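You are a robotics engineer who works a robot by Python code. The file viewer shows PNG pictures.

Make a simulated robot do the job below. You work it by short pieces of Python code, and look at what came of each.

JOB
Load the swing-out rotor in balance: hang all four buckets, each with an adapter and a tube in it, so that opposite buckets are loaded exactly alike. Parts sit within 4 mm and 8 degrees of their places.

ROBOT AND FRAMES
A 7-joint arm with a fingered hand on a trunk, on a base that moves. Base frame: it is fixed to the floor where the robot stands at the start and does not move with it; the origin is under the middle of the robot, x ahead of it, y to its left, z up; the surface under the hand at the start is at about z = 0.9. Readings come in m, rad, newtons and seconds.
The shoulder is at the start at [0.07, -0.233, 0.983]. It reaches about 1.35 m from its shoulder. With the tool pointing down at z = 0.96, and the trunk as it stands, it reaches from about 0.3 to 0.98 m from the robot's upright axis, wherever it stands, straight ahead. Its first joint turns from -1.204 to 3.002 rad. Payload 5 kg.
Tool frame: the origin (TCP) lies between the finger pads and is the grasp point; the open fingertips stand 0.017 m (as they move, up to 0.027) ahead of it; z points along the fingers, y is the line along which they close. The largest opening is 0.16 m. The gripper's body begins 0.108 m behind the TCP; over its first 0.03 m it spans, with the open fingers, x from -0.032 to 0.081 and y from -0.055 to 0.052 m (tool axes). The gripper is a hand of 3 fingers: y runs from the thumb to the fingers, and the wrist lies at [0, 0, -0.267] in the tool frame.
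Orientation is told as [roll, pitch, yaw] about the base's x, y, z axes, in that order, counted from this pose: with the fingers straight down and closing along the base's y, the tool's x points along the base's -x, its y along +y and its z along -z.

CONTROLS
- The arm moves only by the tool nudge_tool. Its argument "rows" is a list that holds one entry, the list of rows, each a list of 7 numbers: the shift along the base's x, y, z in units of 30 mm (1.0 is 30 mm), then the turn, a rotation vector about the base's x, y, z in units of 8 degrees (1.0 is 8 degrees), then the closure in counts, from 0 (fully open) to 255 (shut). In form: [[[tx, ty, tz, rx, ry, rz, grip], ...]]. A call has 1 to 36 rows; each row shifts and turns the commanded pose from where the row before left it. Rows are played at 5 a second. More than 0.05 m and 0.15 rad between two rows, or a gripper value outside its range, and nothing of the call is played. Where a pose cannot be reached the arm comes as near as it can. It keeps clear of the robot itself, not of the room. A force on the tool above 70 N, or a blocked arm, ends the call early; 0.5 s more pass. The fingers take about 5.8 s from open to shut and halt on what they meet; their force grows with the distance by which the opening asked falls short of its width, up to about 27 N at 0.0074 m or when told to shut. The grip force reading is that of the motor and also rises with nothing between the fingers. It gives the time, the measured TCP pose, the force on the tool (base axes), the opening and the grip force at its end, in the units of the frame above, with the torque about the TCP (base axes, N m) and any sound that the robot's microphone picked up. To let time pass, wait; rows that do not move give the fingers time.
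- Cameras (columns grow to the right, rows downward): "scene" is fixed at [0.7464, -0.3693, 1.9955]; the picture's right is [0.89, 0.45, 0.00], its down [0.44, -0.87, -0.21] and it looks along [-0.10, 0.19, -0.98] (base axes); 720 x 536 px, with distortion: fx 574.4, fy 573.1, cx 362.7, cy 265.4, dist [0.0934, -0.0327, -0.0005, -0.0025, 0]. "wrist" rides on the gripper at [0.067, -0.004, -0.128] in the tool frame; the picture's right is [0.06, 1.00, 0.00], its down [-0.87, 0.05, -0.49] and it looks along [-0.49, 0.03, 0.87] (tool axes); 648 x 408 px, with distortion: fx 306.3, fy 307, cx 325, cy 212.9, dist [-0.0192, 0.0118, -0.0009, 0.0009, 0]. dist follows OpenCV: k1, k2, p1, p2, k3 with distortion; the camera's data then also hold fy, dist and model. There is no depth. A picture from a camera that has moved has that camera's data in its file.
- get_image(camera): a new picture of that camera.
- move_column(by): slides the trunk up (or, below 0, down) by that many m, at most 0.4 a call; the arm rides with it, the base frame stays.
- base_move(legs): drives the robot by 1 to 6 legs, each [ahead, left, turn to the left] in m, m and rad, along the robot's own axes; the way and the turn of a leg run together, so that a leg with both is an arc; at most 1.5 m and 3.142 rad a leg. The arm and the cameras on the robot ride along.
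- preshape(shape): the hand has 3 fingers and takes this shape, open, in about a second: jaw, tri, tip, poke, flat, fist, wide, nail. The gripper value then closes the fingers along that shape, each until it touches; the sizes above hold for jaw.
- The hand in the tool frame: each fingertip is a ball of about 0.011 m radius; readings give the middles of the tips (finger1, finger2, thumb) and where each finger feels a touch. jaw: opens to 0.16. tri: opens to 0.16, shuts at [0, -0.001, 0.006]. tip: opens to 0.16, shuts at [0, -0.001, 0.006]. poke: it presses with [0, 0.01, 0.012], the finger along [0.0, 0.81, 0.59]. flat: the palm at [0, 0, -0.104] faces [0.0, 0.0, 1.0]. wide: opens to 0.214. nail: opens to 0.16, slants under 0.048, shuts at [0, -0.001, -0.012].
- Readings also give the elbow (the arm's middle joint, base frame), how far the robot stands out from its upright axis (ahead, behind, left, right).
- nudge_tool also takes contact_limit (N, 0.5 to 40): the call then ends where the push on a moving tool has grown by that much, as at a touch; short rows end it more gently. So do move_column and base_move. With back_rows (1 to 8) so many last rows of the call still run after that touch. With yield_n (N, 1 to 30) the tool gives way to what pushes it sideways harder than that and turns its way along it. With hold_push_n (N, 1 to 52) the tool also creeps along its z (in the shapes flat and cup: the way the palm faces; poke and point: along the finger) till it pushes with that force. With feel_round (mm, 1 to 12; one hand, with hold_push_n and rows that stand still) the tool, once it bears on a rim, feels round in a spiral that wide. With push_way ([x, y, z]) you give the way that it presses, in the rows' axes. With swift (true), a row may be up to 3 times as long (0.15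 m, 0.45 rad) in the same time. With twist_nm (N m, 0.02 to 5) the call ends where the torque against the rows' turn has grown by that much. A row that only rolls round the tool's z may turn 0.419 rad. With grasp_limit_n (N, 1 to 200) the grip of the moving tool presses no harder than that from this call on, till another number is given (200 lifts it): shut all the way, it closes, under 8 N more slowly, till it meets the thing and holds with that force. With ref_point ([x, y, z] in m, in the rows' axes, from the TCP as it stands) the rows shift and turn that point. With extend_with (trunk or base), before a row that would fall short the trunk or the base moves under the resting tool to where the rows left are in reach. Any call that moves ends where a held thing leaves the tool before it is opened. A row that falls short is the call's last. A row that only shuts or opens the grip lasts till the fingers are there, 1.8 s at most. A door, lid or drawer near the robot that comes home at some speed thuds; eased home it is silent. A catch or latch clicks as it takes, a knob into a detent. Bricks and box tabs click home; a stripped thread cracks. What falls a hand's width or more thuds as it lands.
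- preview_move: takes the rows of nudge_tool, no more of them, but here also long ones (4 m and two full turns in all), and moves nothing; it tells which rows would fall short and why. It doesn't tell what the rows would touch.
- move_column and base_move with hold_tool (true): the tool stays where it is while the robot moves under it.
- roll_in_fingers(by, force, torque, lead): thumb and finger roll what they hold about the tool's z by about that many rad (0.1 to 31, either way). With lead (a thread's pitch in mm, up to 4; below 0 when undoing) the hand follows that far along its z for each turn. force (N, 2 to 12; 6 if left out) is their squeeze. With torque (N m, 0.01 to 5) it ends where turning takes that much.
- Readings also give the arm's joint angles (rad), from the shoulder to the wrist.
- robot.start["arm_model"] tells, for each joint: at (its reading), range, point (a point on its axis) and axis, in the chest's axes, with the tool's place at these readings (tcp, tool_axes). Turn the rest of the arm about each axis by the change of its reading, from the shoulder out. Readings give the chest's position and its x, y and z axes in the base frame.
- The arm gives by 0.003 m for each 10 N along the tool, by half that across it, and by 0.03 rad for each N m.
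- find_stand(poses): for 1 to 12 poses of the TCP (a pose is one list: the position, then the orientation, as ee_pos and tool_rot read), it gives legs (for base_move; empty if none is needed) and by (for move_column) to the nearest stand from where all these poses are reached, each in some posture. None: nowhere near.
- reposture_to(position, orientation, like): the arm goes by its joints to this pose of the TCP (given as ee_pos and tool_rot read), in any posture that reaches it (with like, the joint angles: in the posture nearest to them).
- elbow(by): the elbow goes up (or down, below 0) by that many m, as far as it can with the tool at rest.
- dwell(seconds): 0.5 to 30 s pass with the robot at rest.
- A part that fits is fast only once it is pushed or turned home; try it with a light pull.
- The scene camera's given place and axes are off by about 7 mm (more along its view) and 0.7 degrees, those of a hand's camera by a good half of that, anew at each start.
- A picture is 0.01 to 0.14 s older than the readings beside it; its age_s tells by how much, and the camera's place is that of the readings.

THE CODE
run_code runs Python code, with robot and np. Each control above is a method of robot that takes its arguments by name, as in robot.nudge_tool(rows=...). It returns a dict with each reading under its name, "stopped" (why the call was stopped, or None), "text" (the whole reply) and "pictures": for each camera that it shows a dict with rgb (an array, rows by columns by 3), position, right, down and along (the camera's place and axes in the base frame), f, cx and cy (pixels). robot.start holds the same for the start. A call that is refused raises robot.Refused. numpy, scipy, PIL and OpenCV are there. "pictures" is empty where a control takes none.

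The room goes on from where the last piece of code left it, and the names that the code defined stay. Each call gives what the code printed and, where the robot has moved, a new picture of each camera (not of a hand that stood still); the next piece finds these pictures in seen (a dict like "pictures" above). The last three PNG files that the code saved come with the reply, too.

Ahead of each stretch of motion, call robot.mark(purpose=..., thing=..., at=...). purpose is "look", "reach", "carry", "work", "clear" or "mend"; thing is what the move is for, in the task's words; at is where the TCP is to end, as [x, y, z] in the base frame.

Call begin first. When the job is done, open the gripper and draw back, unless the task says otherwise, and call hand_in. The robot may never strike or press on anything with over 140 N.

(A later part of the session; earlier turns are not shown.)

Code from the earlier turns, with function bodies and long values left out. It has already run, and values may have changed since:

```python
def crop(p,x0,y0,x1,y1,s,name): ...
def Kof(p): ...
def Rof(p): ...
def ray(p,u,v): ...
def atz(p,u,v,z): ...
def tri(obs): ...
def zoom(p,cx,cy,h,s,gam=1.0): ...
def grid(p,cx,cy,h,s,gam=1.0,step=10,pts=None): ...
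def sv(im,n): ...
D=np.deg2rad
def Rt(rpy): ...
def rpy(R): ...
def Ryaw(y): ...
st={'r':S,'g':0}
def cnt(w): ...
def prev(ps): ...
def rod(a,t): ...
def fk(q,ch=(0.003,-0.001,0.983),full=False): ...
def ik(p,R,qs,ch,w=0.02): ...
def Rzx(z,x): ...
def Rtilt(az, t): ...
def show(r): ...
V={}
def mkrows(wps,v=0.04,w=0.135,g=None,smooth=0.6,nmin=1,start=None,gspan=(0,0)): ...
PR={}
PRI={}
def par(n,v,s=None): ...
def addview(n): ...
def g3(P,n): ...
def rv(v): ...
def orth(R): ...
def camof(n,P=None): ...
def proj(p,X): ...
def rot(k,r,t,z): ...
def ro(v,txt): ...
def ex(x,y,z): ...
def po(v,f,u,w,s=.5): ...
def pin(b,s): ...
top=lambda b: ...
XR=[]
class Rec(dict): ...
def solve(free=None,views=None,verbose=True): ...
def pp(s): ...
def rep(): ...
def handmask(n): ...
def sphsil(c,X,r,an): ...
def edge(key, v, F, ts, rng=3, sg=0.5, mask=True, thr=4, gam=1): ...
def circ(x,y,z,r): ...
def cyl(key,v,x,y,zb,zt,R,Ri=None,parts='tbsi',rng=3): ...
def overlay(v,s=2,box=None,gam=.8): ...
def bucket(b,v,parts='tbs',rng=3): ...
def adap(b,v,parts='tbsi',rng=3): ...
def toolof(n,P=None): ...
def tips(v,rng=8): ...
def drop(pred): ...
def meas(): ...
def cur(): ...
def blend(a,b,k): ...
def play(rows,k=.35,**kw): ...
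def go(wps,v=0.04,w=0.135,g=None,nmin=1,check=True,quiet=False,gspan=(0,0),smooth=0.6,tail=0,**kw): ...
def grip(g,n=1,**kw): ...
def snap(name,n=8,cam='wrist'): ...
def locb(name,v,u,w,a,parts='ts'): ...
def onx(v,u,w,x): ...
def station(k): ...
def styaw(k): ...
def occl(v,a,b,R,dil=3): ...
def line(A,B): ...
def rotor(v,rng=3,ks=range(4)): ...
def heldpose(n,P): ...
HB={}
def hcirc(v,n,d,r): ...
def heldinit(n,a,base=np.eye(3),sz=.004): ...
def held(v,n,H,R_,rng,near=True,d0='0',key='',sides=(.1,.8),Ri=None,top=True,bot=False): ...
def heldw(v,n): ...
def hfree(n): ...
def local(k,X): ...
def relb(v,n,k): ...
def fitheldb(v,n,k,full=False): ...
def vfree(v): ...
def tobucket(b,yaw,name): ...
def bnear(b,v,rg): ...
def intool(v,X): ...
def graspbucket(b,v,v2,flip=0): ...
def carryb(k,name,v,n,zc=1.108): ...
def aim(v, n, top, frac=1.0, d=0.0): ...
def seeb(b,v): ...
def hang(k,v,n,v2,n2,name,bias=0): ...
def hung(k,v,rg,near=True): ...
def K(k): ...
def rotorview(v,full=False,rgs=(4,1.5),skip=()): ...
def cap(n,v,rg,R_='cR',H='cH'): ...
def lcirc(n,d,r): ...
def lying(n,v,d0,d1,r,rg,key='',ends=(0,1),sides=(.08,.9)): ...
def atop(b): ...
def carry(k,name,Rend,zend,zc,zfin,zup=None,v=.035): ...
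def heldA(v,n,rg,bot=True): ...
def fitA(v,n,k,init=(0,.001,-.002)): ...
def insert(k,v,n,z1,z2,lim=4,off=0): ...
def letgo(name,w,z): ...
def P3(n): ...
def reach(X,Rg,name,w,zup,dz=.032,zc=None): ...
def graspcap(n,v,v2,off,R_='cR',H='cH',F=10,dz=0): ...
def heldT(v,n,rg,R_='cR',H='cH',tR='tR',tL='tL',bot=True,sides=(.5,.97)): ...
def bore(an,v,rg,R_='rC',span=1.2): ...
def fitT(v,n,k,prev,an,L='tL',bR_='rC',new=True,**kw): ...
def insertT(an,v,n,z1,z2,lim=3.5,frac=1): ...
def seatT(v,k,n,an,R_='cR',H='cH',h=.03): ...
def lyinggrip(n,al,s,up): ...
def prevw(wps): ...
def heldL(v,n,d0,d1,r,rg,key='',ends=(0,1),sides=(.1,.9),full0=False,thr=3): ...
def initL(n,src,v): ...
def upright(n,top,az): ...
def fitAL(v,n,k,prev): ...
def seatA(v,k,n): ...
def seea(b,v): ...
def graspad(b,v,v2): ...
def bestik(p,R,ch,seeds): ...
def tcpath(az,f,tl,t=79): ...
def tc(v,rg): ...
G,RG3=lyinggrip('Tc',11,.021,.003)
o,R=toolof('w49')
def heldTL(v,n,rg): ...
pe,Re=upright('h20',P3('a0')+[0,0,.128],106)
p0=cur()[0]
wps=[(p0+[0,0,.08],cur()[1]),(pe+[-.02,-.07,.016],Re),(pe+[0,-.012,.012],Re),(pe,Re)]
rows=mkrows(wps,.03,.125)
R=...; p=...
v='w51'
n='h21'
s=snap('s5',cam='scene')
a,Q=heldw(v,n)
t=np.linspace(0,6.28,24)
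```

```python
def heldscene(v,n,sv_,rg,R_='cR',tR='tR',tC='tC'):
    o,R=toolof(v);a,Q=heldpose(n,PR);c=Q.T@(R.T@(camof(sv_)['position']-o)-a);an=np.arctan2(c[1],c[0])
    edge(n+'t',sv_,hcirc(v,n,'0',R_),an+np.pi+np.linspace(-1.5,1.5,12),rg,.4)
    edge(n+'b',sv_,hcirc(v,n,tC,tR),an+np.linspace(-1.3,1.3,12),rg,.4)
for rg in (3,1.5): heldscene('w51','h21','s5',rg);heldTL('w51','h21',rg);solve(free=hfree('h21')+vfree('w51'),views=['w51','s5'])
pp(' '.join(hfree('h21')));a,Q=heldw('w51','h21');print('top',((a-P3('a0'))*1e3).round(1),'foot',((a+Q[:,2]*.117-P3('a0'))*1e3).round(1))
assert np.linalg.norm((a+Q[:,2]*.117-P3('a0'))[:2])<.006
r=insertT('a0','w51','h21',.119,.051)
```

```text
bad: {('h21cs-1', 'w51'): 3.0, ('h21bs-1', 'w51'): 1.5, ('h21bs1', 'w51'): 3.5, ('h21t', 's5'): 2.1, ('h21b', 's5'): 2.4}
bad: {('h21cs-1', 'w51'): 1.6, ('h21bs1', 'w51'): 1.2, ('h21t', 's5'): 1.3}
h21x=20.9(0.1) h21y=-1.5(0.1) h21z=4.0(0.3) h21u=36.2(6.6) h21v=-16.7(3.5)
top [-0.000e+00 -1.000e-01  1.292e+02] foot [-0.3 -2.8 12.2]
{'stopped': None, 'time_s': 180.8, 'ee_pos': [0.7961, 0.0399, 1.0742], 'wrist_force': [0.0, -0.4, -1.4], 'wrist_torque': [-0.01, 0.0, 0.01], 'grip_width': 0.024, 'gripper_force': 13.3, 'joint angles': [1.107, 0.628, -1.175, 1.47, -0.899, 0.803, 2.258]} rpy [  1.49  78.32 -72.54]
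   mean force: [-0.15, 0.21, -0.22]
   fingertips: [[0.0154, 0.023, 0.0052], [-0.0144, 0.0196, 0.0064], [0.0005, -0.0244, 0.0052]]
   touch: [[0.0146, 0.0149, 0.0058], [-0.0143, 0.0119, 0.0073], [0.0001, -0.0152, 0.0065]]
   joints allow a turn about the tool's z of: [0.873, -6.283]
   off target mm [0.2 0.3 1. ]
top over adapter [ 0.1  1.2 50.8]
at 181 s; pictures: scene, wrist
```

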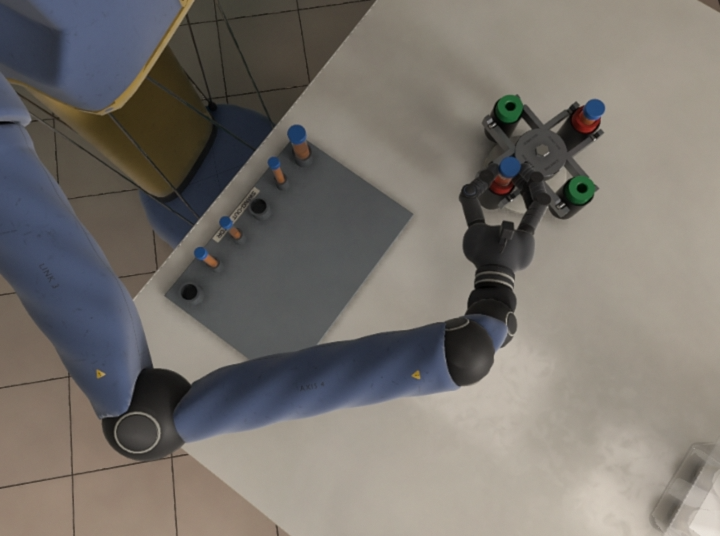

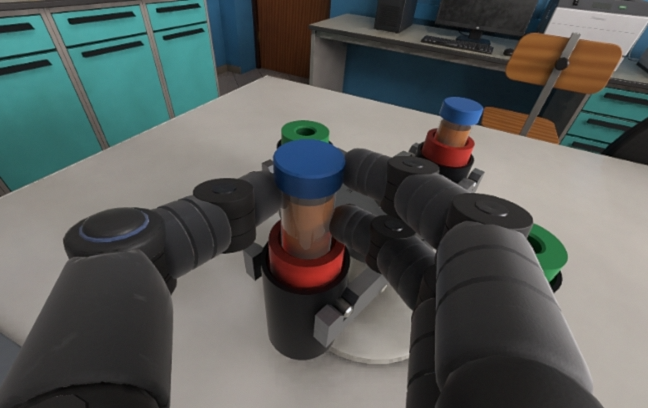

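```python
r=letgo('lying large tube',.052,1.22)
seatT('w52',0,'t0','a0')
for n,o in {'S1':[('s0',274,162.3),('w26',244.7,385.5)],'S3':[('s0',200.7,252.7)],'S2':[('s0',226,222)]}.items():
    if len(o)>1: X,e=tri([(camof(v),u,w) for v,u,w in o]);zS=X[2];print(n,X,e)
    else: X=atz(camof('s0'),*o[0][1:],zS);print(n,X)
    for s,x in zip('xyz',X): par(n+s,x,.02)
par('sR',.0108,.003);par('sH',.011,.003)
XR.append(lambda P:np.array([P['S1z']-P['S3z'],P['S1z']-P['S2z']])/.0003)
fr=[n+s for n in('S1','S2','S3') for s in 'xyz']+['sR','sH']
for rg in (2.5,1.5):
    for n in('S1','S2','S3'): cap(n,'s0',rg,'sR','sH')
    cap('S1','w26',rg,'sR','sH');solve(free=fr)
pp(' '.join(fr))
sv(np.hstack([overlay('w26',5,(200,280,300,408)),overlay('s0',5,(180,145,300,273))]),'b.png')
crop(V['w42'],100,290,500,408,3,'c.png')
for v,u,w in [('w42',200,362),('w42',280,372),('w25',170,353),('w25',185,361),('w19',350,389)]: print(atz(camof(v),u,w,0).round(2))
```

```text
{'stopped': None, 'time_s': 182.0, 'ee_pos': [0.7961, 0.0399, 1.0743], 'wrist_force': [-0.9, -0.3, 0.3], 'wrist_torque': [0.04, 0.02, -0.01], 'grip_width': 0.0508, 'gripper_force': 0.0, 'joint angles': [1.107, 0.628, -1.175, 1.47, -0.899, 0.803, 2.258]} rpy [  1.49  78.32 -72.54]
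   mean force: [-0.19, 0.08, -0.25]
   fingertips: [[0.0151, 0.0358, 0.0067], [-0.0151, 0.0358, 0.0068], [0.0, -0.0379, 0.0053]]
   joints allow a turn about the tool's z of: [0.873, -6.283]
bad: {}
viewcorr [-0.4  0.1 -1.2] [0.2 0.2 0.5]
bad: {}
cap rel adapter [-0.   1.3 30.3]
S1 [ 0.42147757 -0.10644492  1.02230954] [array([0. , 0.2]), array([-0.4,  0.1])]
S3 [ 0.39093575 -0.3084942   1.02230954]
S2 [ 0.40140862 -0.24103947  1.02230954]
bad: {('S2b', 's0'): 1.3, ('S1b', 'w26'): 1.4}
bad: {}
S1x=419.7(0.3) S1y=-106.7(0.1) S1z=1023.9(0.2) S2x=399.1(0.3) S2y=-241.1(0.3) S2z=1023.9(0.4) S3x=388.9(0.3) S3y=-308.7(0.3) S3z=1023.9(0.4) sR=10.0(0.1) sH=15.3(0.5)
[-1.04  0.86  0.  ]
[-1.12  0.34  0.  ]
[-1.17  0.33  0.  ]
[-1.21  0.23  0.  ]
[-1.03  0.82  0.  ]
at 182 s; pictures: scene, wrist, a.png, b.png, c.png
```

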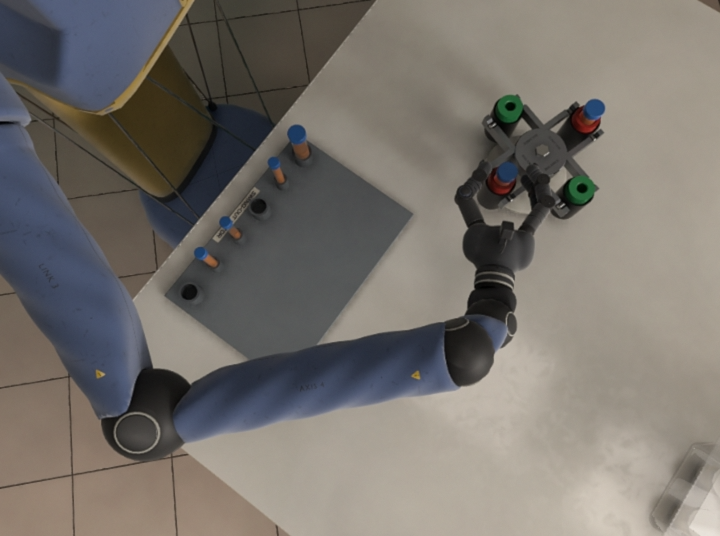

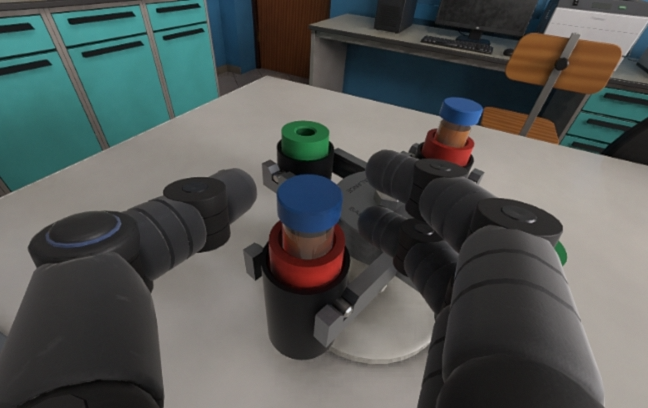

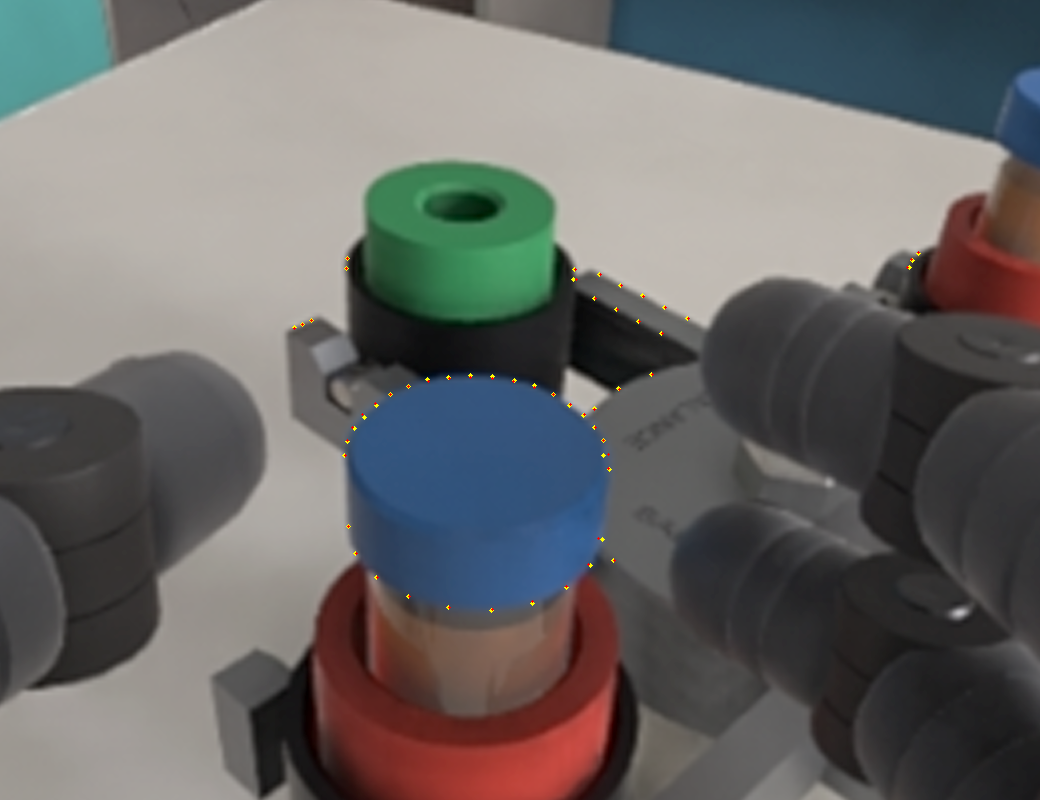

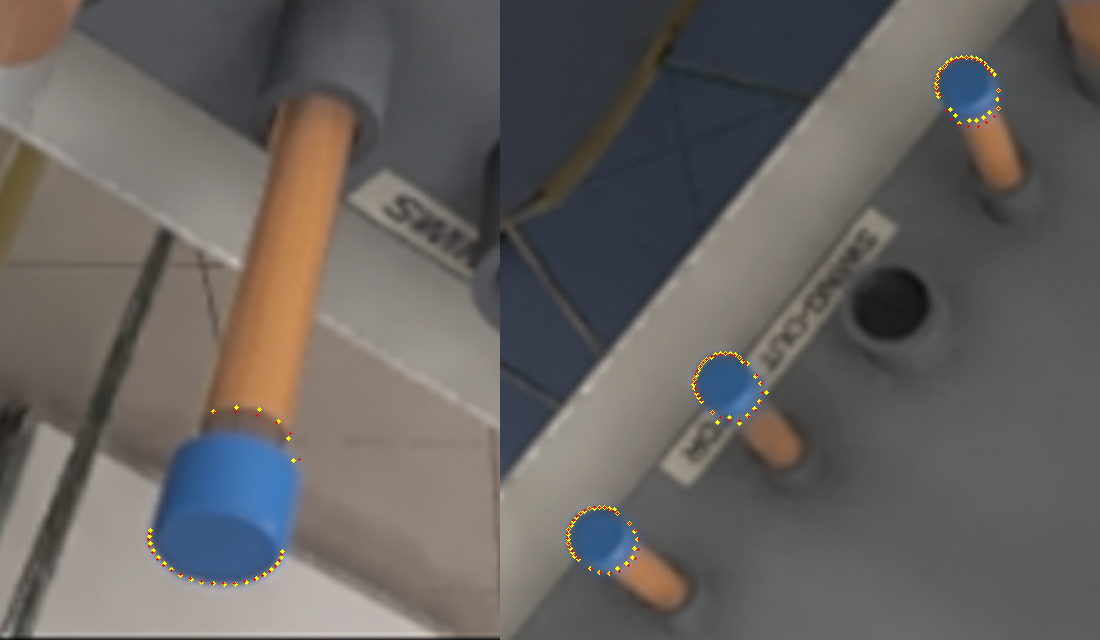

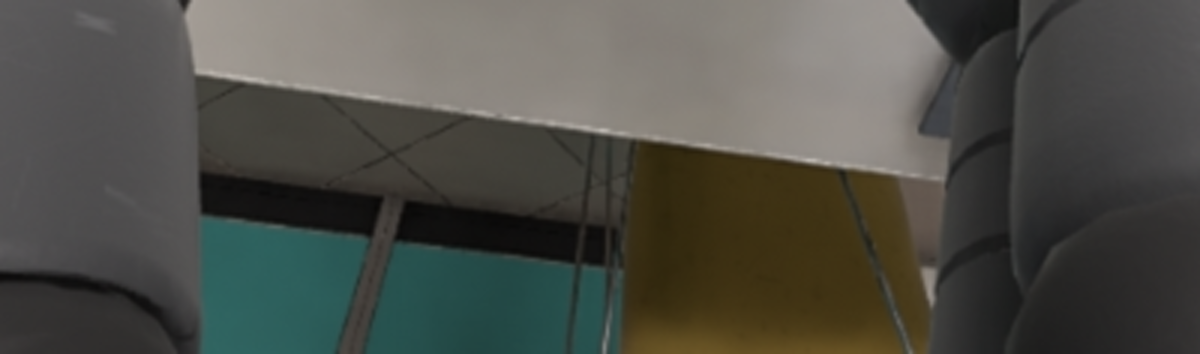

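```python
drop(lambda k:k[0] in('S1b','S2b','S3b'));PR['sH']=.0118;PRI['sH']=(.0118,.0005)
for n in('S1','S2','S3'): cap(n,'s0',1.5,'sR','sH')
cap('S1','w26',1.5,'sR','sH');solve(free=fr);pp(' '.join(fr))
r=robot.move_column(by=0.145);st['r']=r;st['est']=meas();show(r)
robot.mark(purpose='reach',thing='first full small tube',at=list(map(float,P3('S1'))))
r=robot.base_move(legs=[[-0.08,0.06,0]]);st['r']=r;st['est']=meas();show(r);print(r['robot x, y, heading'],r['chest position'])
Rg=Ryaw(-50);Z=np.array([0,0,1.])
print(prevw([(P3('S1')+Z*.06,Rg),(P3('S1'),Rg),(P3('S1')+Z*.07,Rg),(K(3)+Z*.16,Rg),(K(3)+Z*.04,Rg),(K(3)+Z*.1,Rg),(P3('S3')+Z*.06,Rg),(P3('S3'),Rg),(P3('S3')+Z*.07,Rg),(K(1)+Z*.18,Rg),(K(1)+Z*.04,Rg)]))
```

```text
bad: {}
S1x=419.8(0.3) S1y=-106.8(0.1) S1z=1023.9(0.2) S2x=399.4(0.3) S2y=-241.1(0.3) S2z=1023.9(0.4) S3x=389.1(0.3) S3y=-308.7(0.3) S3z=1023.9(0.4) sR=10.1(0.1) sH=11.6(0.3)
{'stopped': None, 'time_s': 184.3, 'ee_pos': [0.7953, 0.0406, 1.2189], 'wrist_force': [-0.7, -0.1, 0.4], 'wrist_torque': [0.01, -0.01, 0.03], 'grip_width': 0.0507, 'gripper_force': 0.1, 'joint angles': [1.114, 0.63, -1.189, 1.471, -0.883, 0.808, 2.269]} rpy [  1.26  78.44 -72.48]
   fingertips: [[0.0151, 0.0358, 0.0067], [-0.0147, 0.0369, 0.0072], [0.0, -0.0379, 0.0053]]
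{'stopped': None, 'time_s': 186.1, 'ee_pos': [0.7132, 0.1001, 1.2182], 'wrist_force': [0.3, 0.1, 0.5], 'wrist_torque': [0.01, -0.02, 0.01], 'grip_width': 0.0508, 'gripper_force': 0.1, 'joint angles': [1.114, 0.63, -1.189, 1.471, -0.883, 0.806, 2.269]} rpy [  1.55  78.21 -72.31]
   fingertips: [[0.0151, 0.0358, 0.0067], [-0.0147, 0.0369, 0.0072], [0.0, -0.0379, 0.0053]]
[-0.0825, 0.0602, 0.001] [-0.0753, 0.0537, 1.5279]
every row is in reach
fingertips at the last pose, as now bent (base frame): [[0.937, 0.123, 1.06], [0.957, 0.101, 1.06], [0.89, 0.064, 1.062]]
at 186 s; pictures: scene, wrist
```

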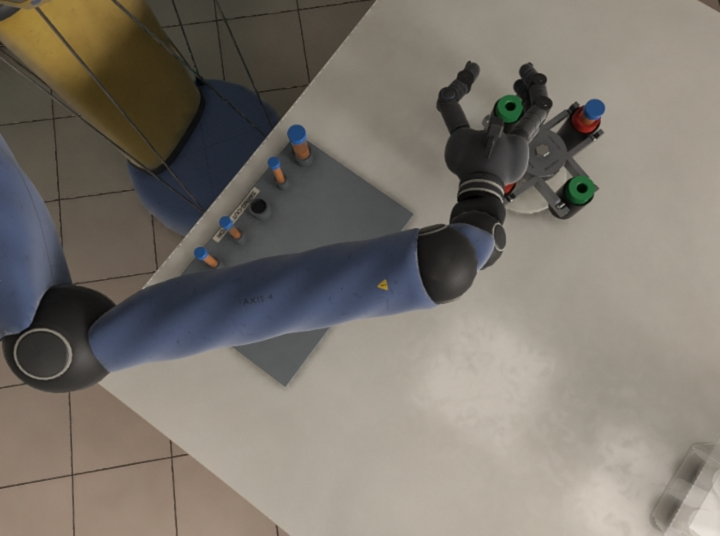

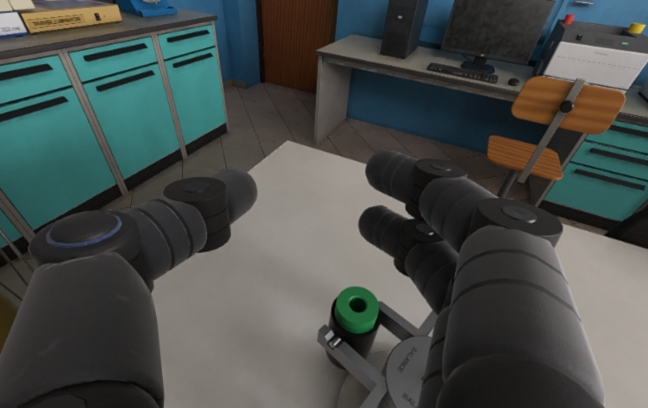

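```python
off=np.array([0,.0037,0]);X=P3('S1')-Rg@off
r=go([(X+[.025,.015,.06],Rg),(X+Z*.033,Rg)],v=.035,w=.14,g=cnt(.04))
def sees(n,v):
    snap(v)
    for rg in (8,3,1.5): cap(n,v,rg,'sR','sH');solve(free=vfree(v),views=[v],verbose=rg<2)
    print(g3(PR,v+'_t'),g3(PR,v+'_r'));sv(overlay(v,5,(200,80,420,240)),'a.png')
sees('S1','w53')
```

```text
{'stopped': None, 'time_s': 189.2, 'ee_pos': [0.4183, -0.1095, 1.0591], 'wrist_force': [0.7, 0.4, -0.5], 'wrist_torque': [-0.02, 0.02, -0.01], 'grip_width': 0.0391, 'gripper_force': 0.0, 'joint angles': [1.662, 0.696, -1.995, 2.361, -1.262, -0.211, 2.494]} rpy [  0.17   0.11 -50.19]
   fingertips: [[0.0146, 0.0301, 0.0079], [-0.0143, 0.031, 0.0062], [0.0, -0.0323, 0.0048]]
   joints allow a turn about the tool's z of: [0.524, -5.411]
   off target mm [ 1.4 -0.3  2.2]
bad: {}
[-0.0008882  -0.00105817  0.00135611] [-0.00107974  0.00059369 -0.00038437]
at 189 s; pictures: scene, wrist, a.png
```

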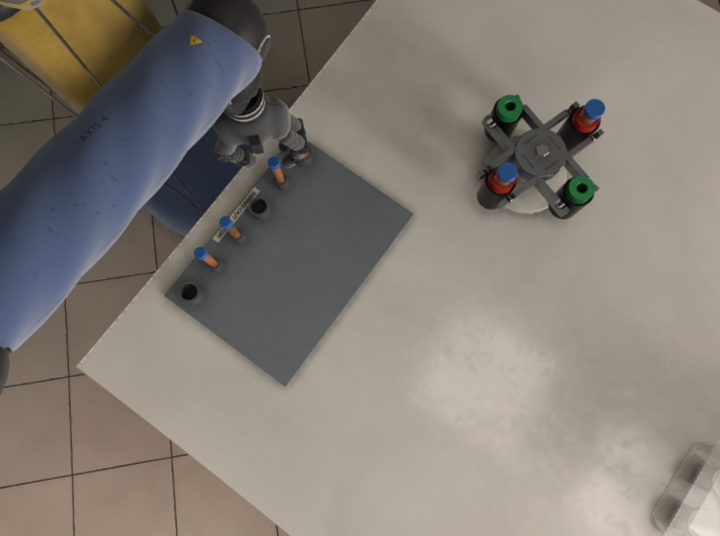

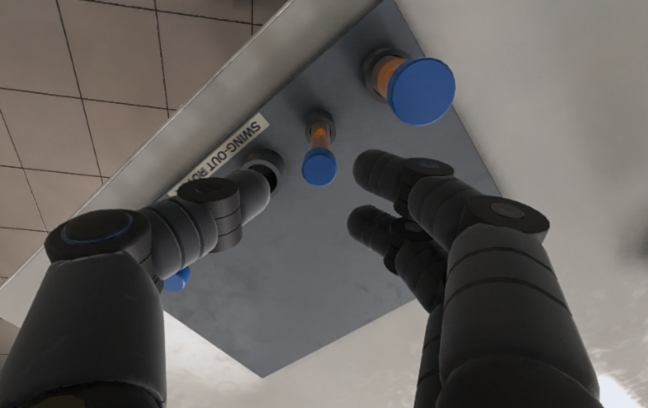

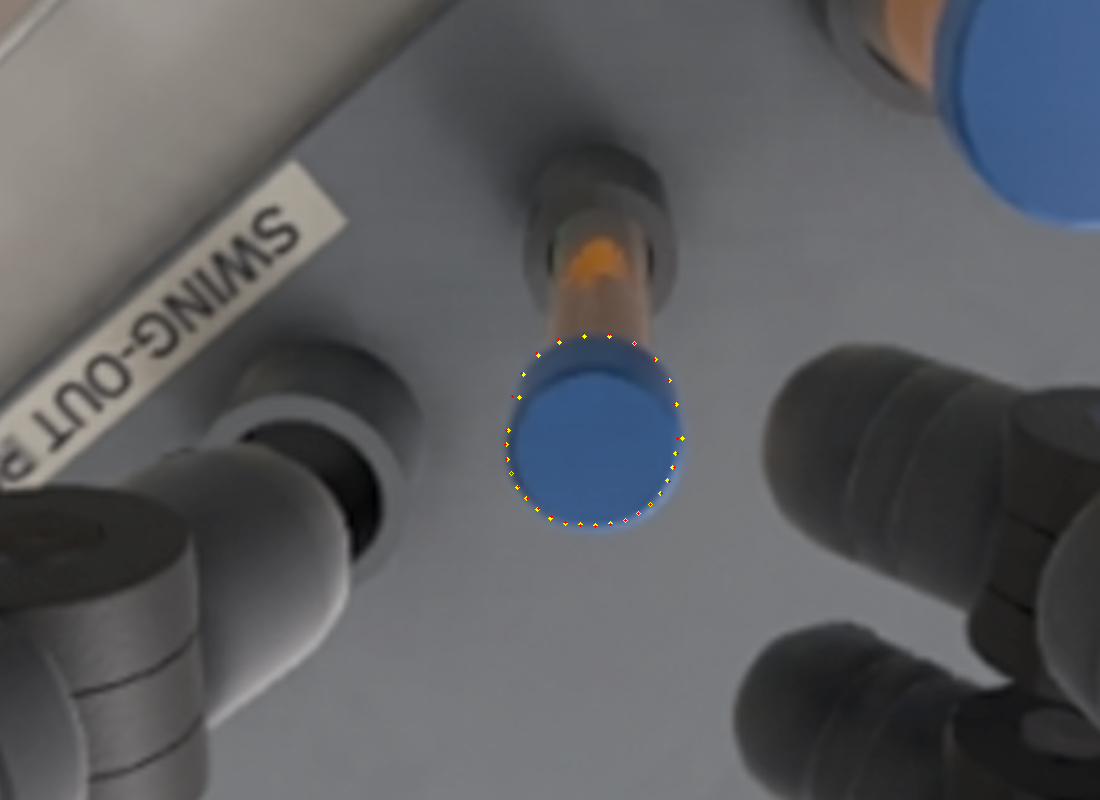

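```python
for rg in (3,1.5): cap('Tb','w53',rg);cap('S1','w53',rg,'sR','sH');solve(free=vfree('w53')+fr+['Tbx','Tby','Tbz'],verbose=False)
pp(' '.join(fr));print(g3(PR,'w53_t'))
r=graspcap('S1','w53','w54',off,'sR','sH',F=10,dz=.0003)
snap('w55');sv(zoom(V['w55'],312,170,70,8),'a.png')
```

```text
S1x=419.6(0.2) S1y=-106.9(0.1) S1z=1023.8(0.2) S2x=399.2(0.3) S2y=-241.1(0.3) S2z=1023.8(0.3) S3x=389.0(0.3) S3y=-308.7(0.3) S3z=1023.8(0.3) sR=10.0(0.1) sH=11.7(0.3)
[-6.99052549e-04 -1.61650066e-03 -5.36819703e-05]
delta [-0.002   0.0019 -0.0352]
{'stopped': None, 'time_s': 190.5, 'ee_pos': [0.4154, -0.1085, 1.0238], 'wrist_force': [0.3, -0.4, -0.1], 'wrist_torque': [0.01, -0.02, 0.0], 'grip_width': 0.0391, 'gripper_force': 0.1, 'joint angles': [1.6, 0.689, -2.012, 2.332, -1.241, -0.274, 2.468]} rpy [  0.17   0.23 -50.19]
   fingertips: [[0.0146, 0.0301, 0.0079], [-0.0143, 0.031, 0.0062], [0.0, -0.0323, 0.0048]]
   joints allow a turn about the tool's z of: [0.524, -5.411]
   off target mm [ 0.  -1.1  1.3]
bad: {}
top in tool [-0.0004  0.0046 -0.0006] 20
{'stopped': None, 'time_s': 192.2, 'ee_pos': [0.4159, -0.1084, 1.0234], 'wrist_force': [-0.5, 0.2, 0.3], 'wrist_torque': [0.07, -0.02, -0.02], 'grip_width': 0.0106, 'gripper_force': 7.3, 'joint angles': [1.599, 0.688, -2.012, 2.33, -1.241, -0.276, 2.468]} rpy [  0.17   0.23 -50.19]
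   mean force: [-0.08, 0.06, 0.19]
   fingertips: [[0.0143, 0.0136, 0.0057], [-0.0153, 0.0157, 0.0067], [0.0005, -0.0165, 0.004]]
   touch: [[0.0082, 0.0096, 0.0062], [-0.0088, 0.0101, 0.0058], [-0.0008, -0.0074, 0.0037]]
   joints allow a turn about the tool's z of: [0.524, -5.411]
at 192 s; pictures: scene, wrist, a.png
```

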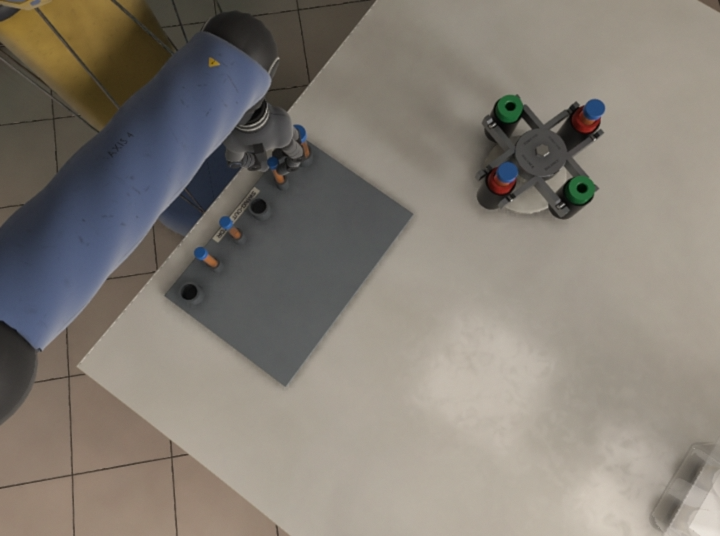

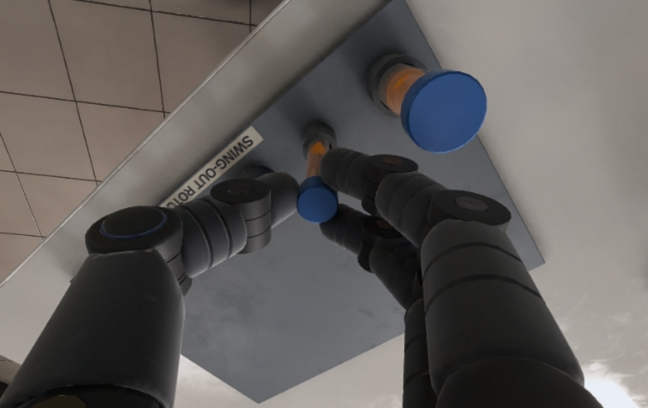

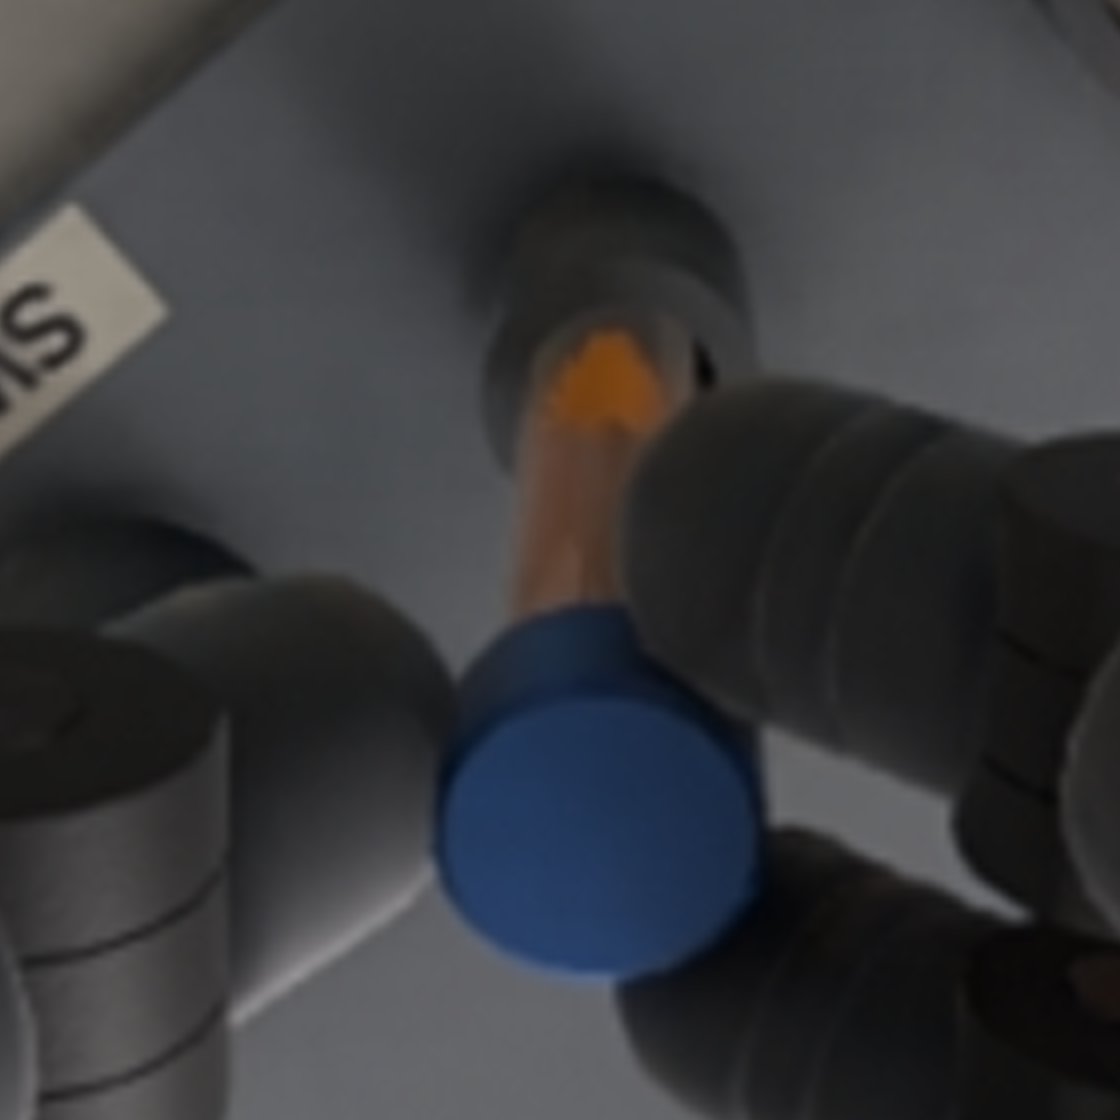

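```python
def carryS(k,an,name,zc):
    Rend=Ryaw(-50);A=P3(an)-Rend@off;p0=cur()[0];d=A-p0;d[2]=0;d/=np.linalg.norm(d)
    robot.mark(purpose='carry',thing=name,at=[float(A[0]),float(A[1]),1.073])
    return go([(p0+Z*.065,None),((*(p0+d*.2)[:2],zc-.01),Rend),((*(A-d*.025)[:2],zc),Rend),((A[0],A[1],1.171),Rend)],v=.028,w=.14)
r=carryS(3,'a3','first full small tube',1.185)
snap('w56');s=snap('s6',cam='scene')
sv(grid(V['w56'],318,160,72,8),'a.png');sv(grid(s,520,85,45,10),'b.png')
```

```text
{'stopped': None, 'time_s': 196.8, 'ee_pos': [0.7451, 0.1685, 1.1706], 'wrist_force': [-0.9, -0.3, 0.3], 'wrist_torque': [0.03, -0.02, 0.01], 'grip_width': 0.01, 'gripper_force': 10.1, 'joint angles': [1.84, 0.086, -1.997, 1.426, -1.211, 0.311, 2.208]} rpy [  0.06  -0.34 -49.68]
   fingertips: [[0.0143, 0.0136, 0.0057], [-0.0153, 0.0157, 0.0067], [0.0005, -0.0165, 0.004]]
   touch: [[0.0075, 0.0097, 0.0058], [-0.009, 0.0103, 0.0057], [0.0008, -0.0055, 0.0051]]
   joints allow a turn about the tool's z of: [0.873, -5.585]
   off target mm [ 0.8 -1.5 -0.4]
at 197 s; pictures: scene, wrist, a.png, b.png
```

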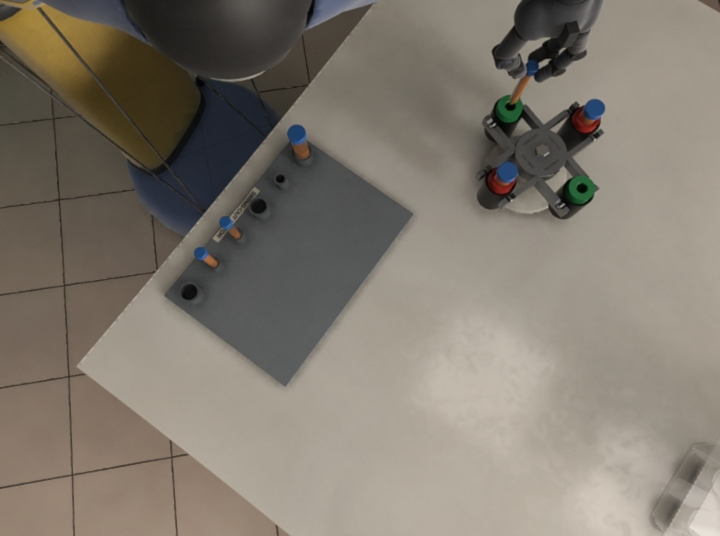

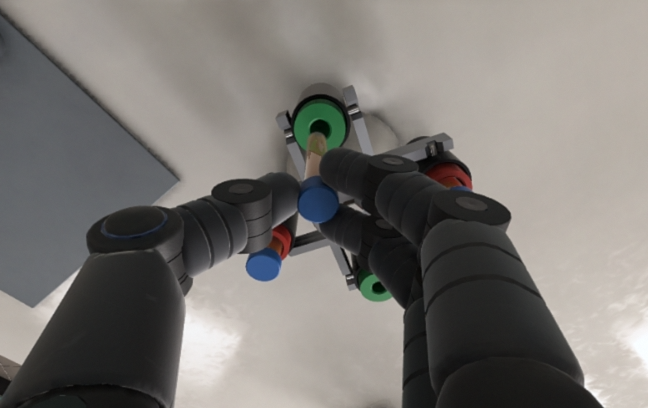

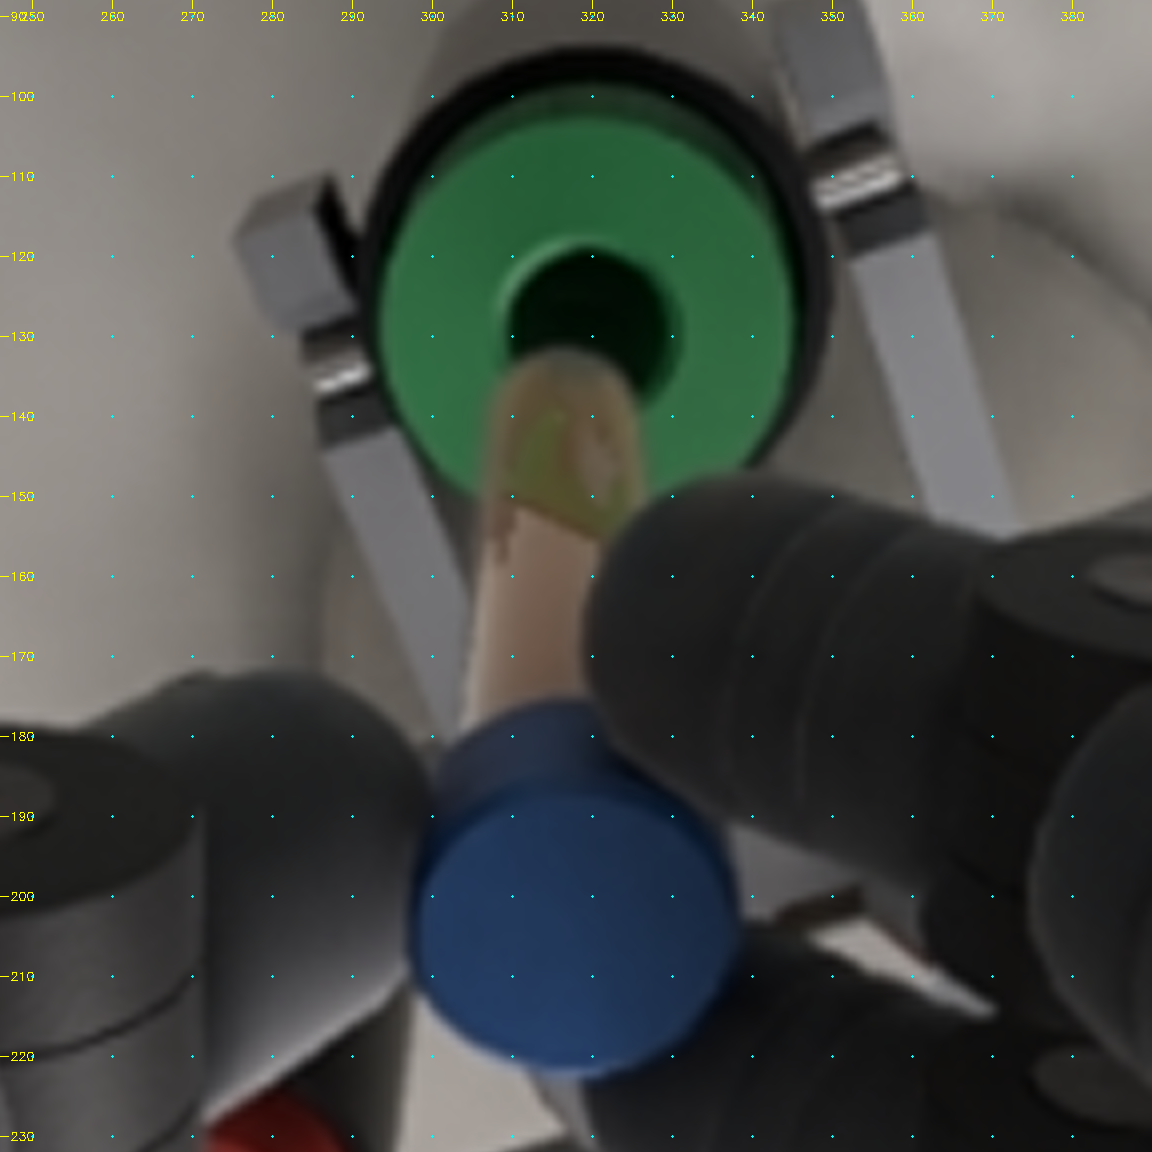

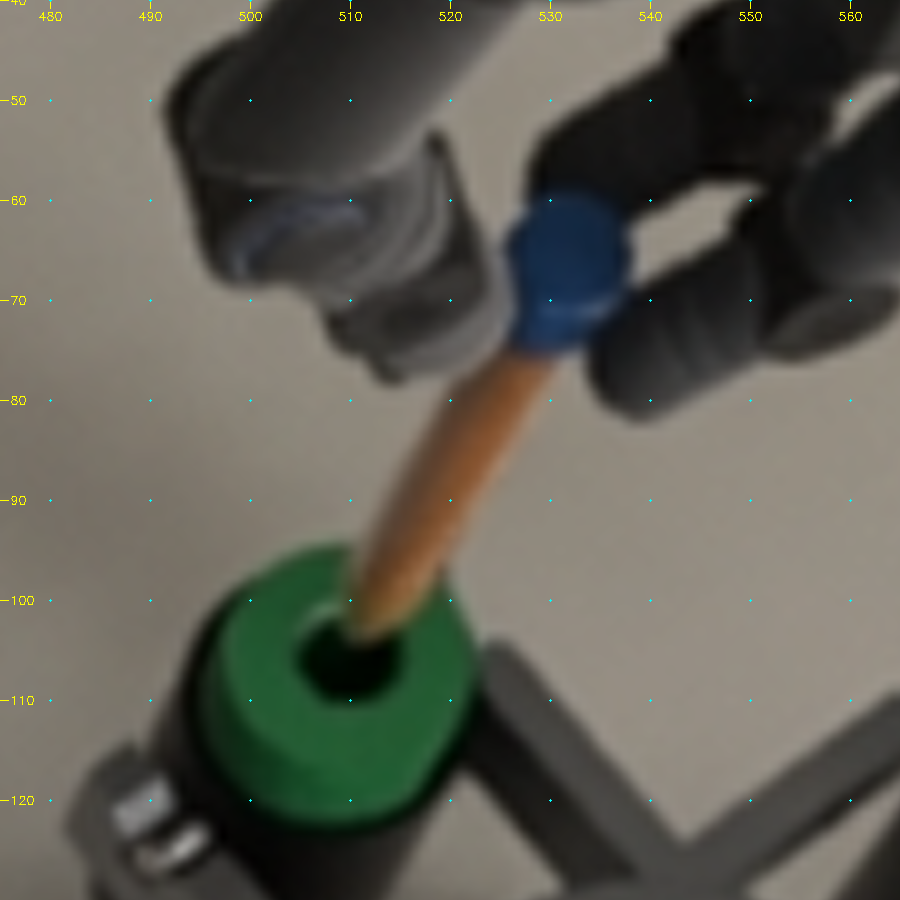

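```python
par('uR',.0074,.0007);par('uC',.094,.006)
def fitS(v,sv_,n,k,an,scene=True):
    heldinit(n,[0,.0035,0],sz=.002)
    def ed(rg):
        o,R=toolof(v);a,Q=heldpose(n,PR);c=Q.T@(R.T@(camof(v)['position']-o)-a);t=np.arctan2(c[1],c[0])
        edge(n+'t',v,hcirc(v,n,'0','sR'),t+np.linspace(1.5,2*np.pi-1.5,16),rg,mask=False)
        edge(n+'cb',v,hcirc(v,n,'sH','sR'),t+np.linspace(-1,0,6),rg,mask=False)
        edge(n+'b',v,hcirc(v,n,'uC','uR'),t+np.linspace(-1.45,1.45,14),rg,mask=False)
    for rg in (4,2.5,1.5): ed(rg);solve(free=hfree(n),views=[v],verbose=False)
    a,Q=heldw(v,n);occl(v,a,a+Q[:,2]*PR['uC'],PR['uR'],2);occl(v,a,a+Q[:,2]*.012,PR['sR'],2);m=V[v]['mask'].copy()
    rotorview(v,skip=(k,));V[v]['mask']=m
    for rg in (3,1.5):
        edge(an+'t',v,circ(an+'x',an+'y',an+'z','aR'),np.linspace(0,6.2,40),rg,thr=3);solve(free=[an+'x',an+'y'],views=[v],verbose=False)
    for rg in (2,1.5,1.5):
        ed(1.5)
        if scene:
            o,R=toolof(v);a,Q=heldpose(n,PR);c=Q.T@(R.T@(camof(sv_)['position']-o)-a);t=np.arctan2(c[1],c[0])
            for s in (-1,1):
                A=hcirc(v,n,'0','uR');B=hcirc(v,n,'uC','uR');q=np.array([t+s*1.55]);edge(n+'s%d'%s,sv_,lambda P,t,A=A,B=B,q=q:A(P,q)*(1-t[:,None])+B(P,q)*t[:,None],np.linspace(.6,.95,6),rg,.6)
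        solve(free=hfree(n)+['uR']+(['uC'] if scene else []),views=[v,sv_],verbose=rg<2)
    pp(' '.join(hfree(n))+' uR uC');print('adapter rel',((P3(an)-K(k))*1e3).round(1))
    a,Q=heldw(v,n);print('top',((a-P3(an))*1e3).round(1),'foot',((a+Q[:,2]*.117-P3(an))*1e3).round(1));sv(overlay(v,7,(250,85,390,230)),'a.png')
    q=proj(camof(sv_),[a,a+Q[:,2]*.117,P3(an)]);print(q);sv(grid(V[sv_],*q[:2].mean(0).round(),40,10,pts=q),'b.png')
fitS('w56','s6','h22',3,'a3')
```

```text
bad: {}
viewcorr [ 0.2  0.  -0.2] [ 0.2 -0.2 -0. ]
bad: {('h22s-1', 's6'): 1.3}
bad: {('h22s-1', 's6'): 1.4}
h22x=-0.8(0.4) h22y=3.7(0.1) h22z=-1.6(0.7) h22u=26.8(1.7) h22v=13.3(8.1) uR=7.0(0.2) uC=103.6(2.5)
adapter rel [-1.2  0.4 16.7]
top [  2.2  -1.5 130.1] foot [-0.6 -2.6 13.1]
[[531.57904798  66.09180575]
 [510.6877708  102.77229439]
 [509.79752    105.26070989]]
at 197 s; pictures: a.png, b.png
```

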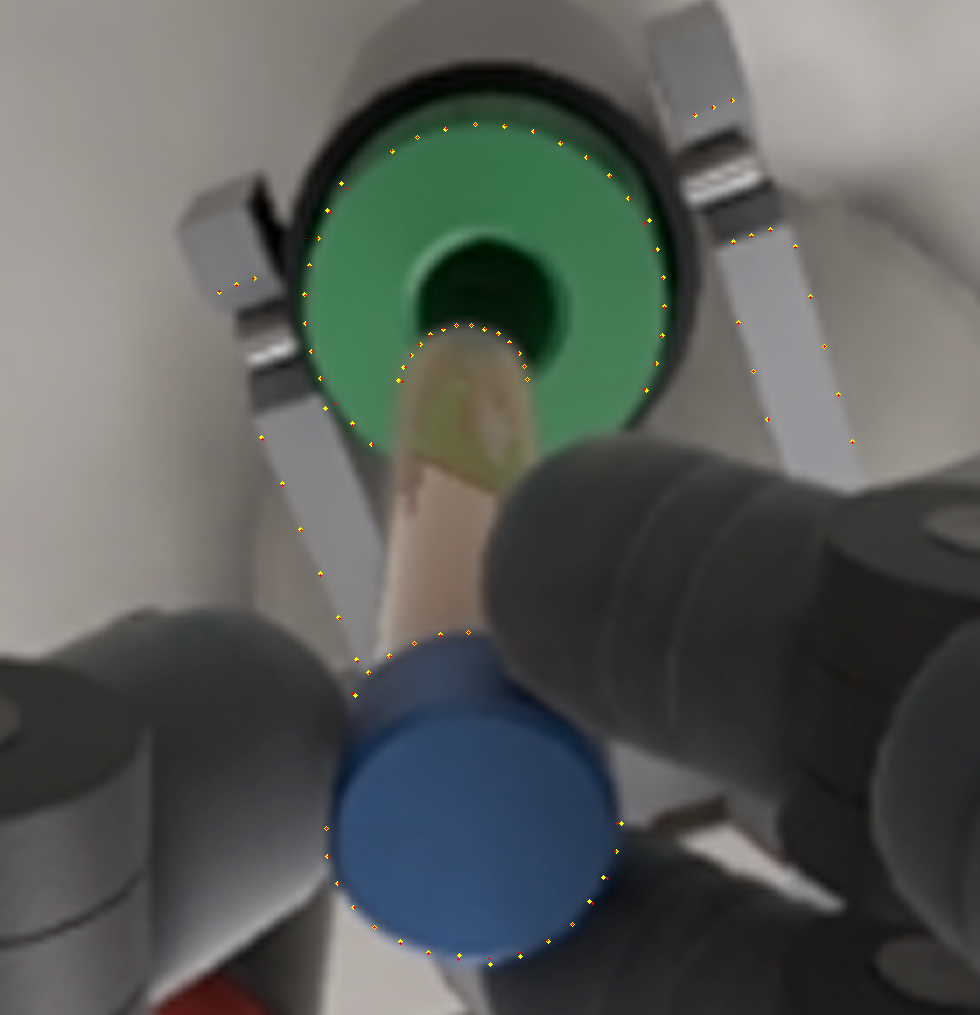

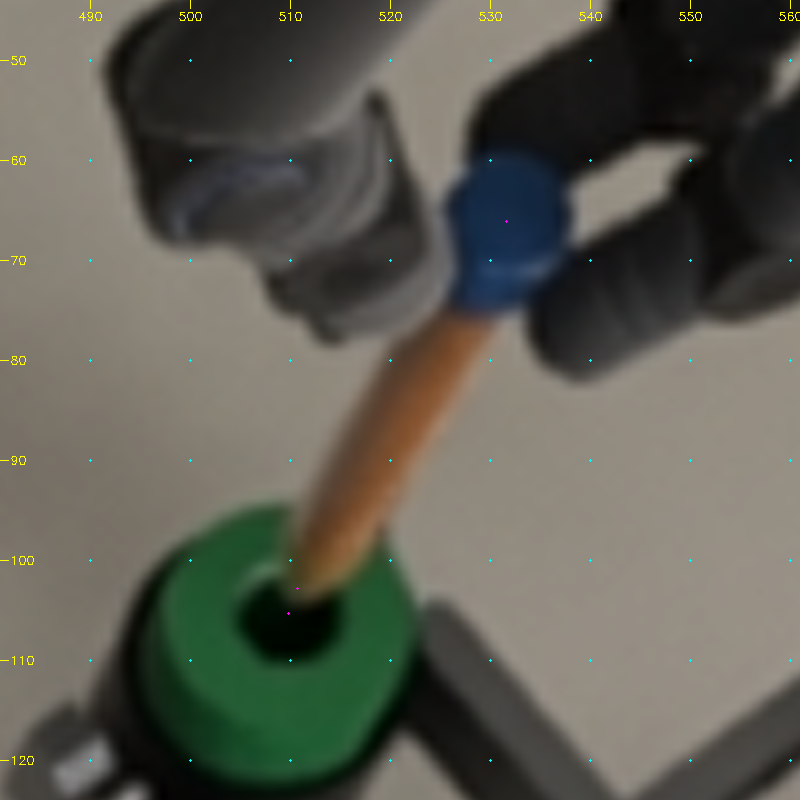

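```python
r=insertT('a3','w56','h22',.122,.025,lim=3.2)
o,R=meas();h=(o+R@P3('h22')-P3('a3'))[2];assert h<.04
r=letgo('first full small tube',.034,1.115)
seatT('w57',3,'t3','a3','sR','sH',h)
```

```text
{'stopped': "stopped in row 23: the force on the tool changed by as much as was asked; the commanded pose now lies on the row's line, as far along as the tool got", 'time_s': 201.9, 'ee_pos': [0.7432, 0.1704, 1.0718], 'wrist_force': [0.5, -0.4, 1.5], 'wrist_torque': [0.02, 0.03, 0.05], 'grip_width': 0.0105, 'gripper_force': 9.7, 'joint angles': [1.73, 0.079, -2.047, 1.415, -1.119, 0.197, 2.218]} rpy [  1.6   -0.46 -49.62]
   fingertips: [[0.0143, 0.0136, 0.0057], [-0.0151, 0.0151, 0.0064], [0.0005, -0.0165, 0.004]]
   touch: [[0.0092, 0.0094, 0.0059], [-0.0074, 0.0112, 0.0056], [-0.0001, -0.0062, 0.0034]]
   joints allow a turn about the tool's z of: [0.873, -5.411]
   stopped in row 23: the force on the tool changed by as much as was asked; the commanded pose now lies on the row's line, as far along as the tool got
   off target mm [ 0.8 -0.6  6.1]
top over adapter [-0.  -0.4 30.8]
{'stopped': None, 'time_s': 203.2, 'ee_pos': [0.7427, 0.1707, 1.0716], 'wrist_force': [-0.9, -0.8, 0.4], 'wrist_torque': [-0.03, 0.0, 0.01], 'grip_width': 0.0342, 'gripper_force': 0.1, 'joint angles': [1.73, 0.079, -2.046, 1.415, -1.119, 0.195, 2.22]} rpy [  1.6   -0.46 -49.62]
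   mean force: [-0.08, -0.01, 0.73]
   fingertips: [[0.0153, 0.0267, 0.006], [-0.0145, 0.0269, 0.0065], [0.0002, -0.0279, 0.0043]]
   joints allow a turn about the tool's z of: [0.873, -5.411]
bad: {}
viewcorr [-0.4  0.2  1. ] [-0.3  0.3  0.2]
bad: {('t3t', 'w57'): 1.6}
cap rel adapter [-2.6  1.7 37.3]
at 203 s; pictures: scene, wrist, a.png
```

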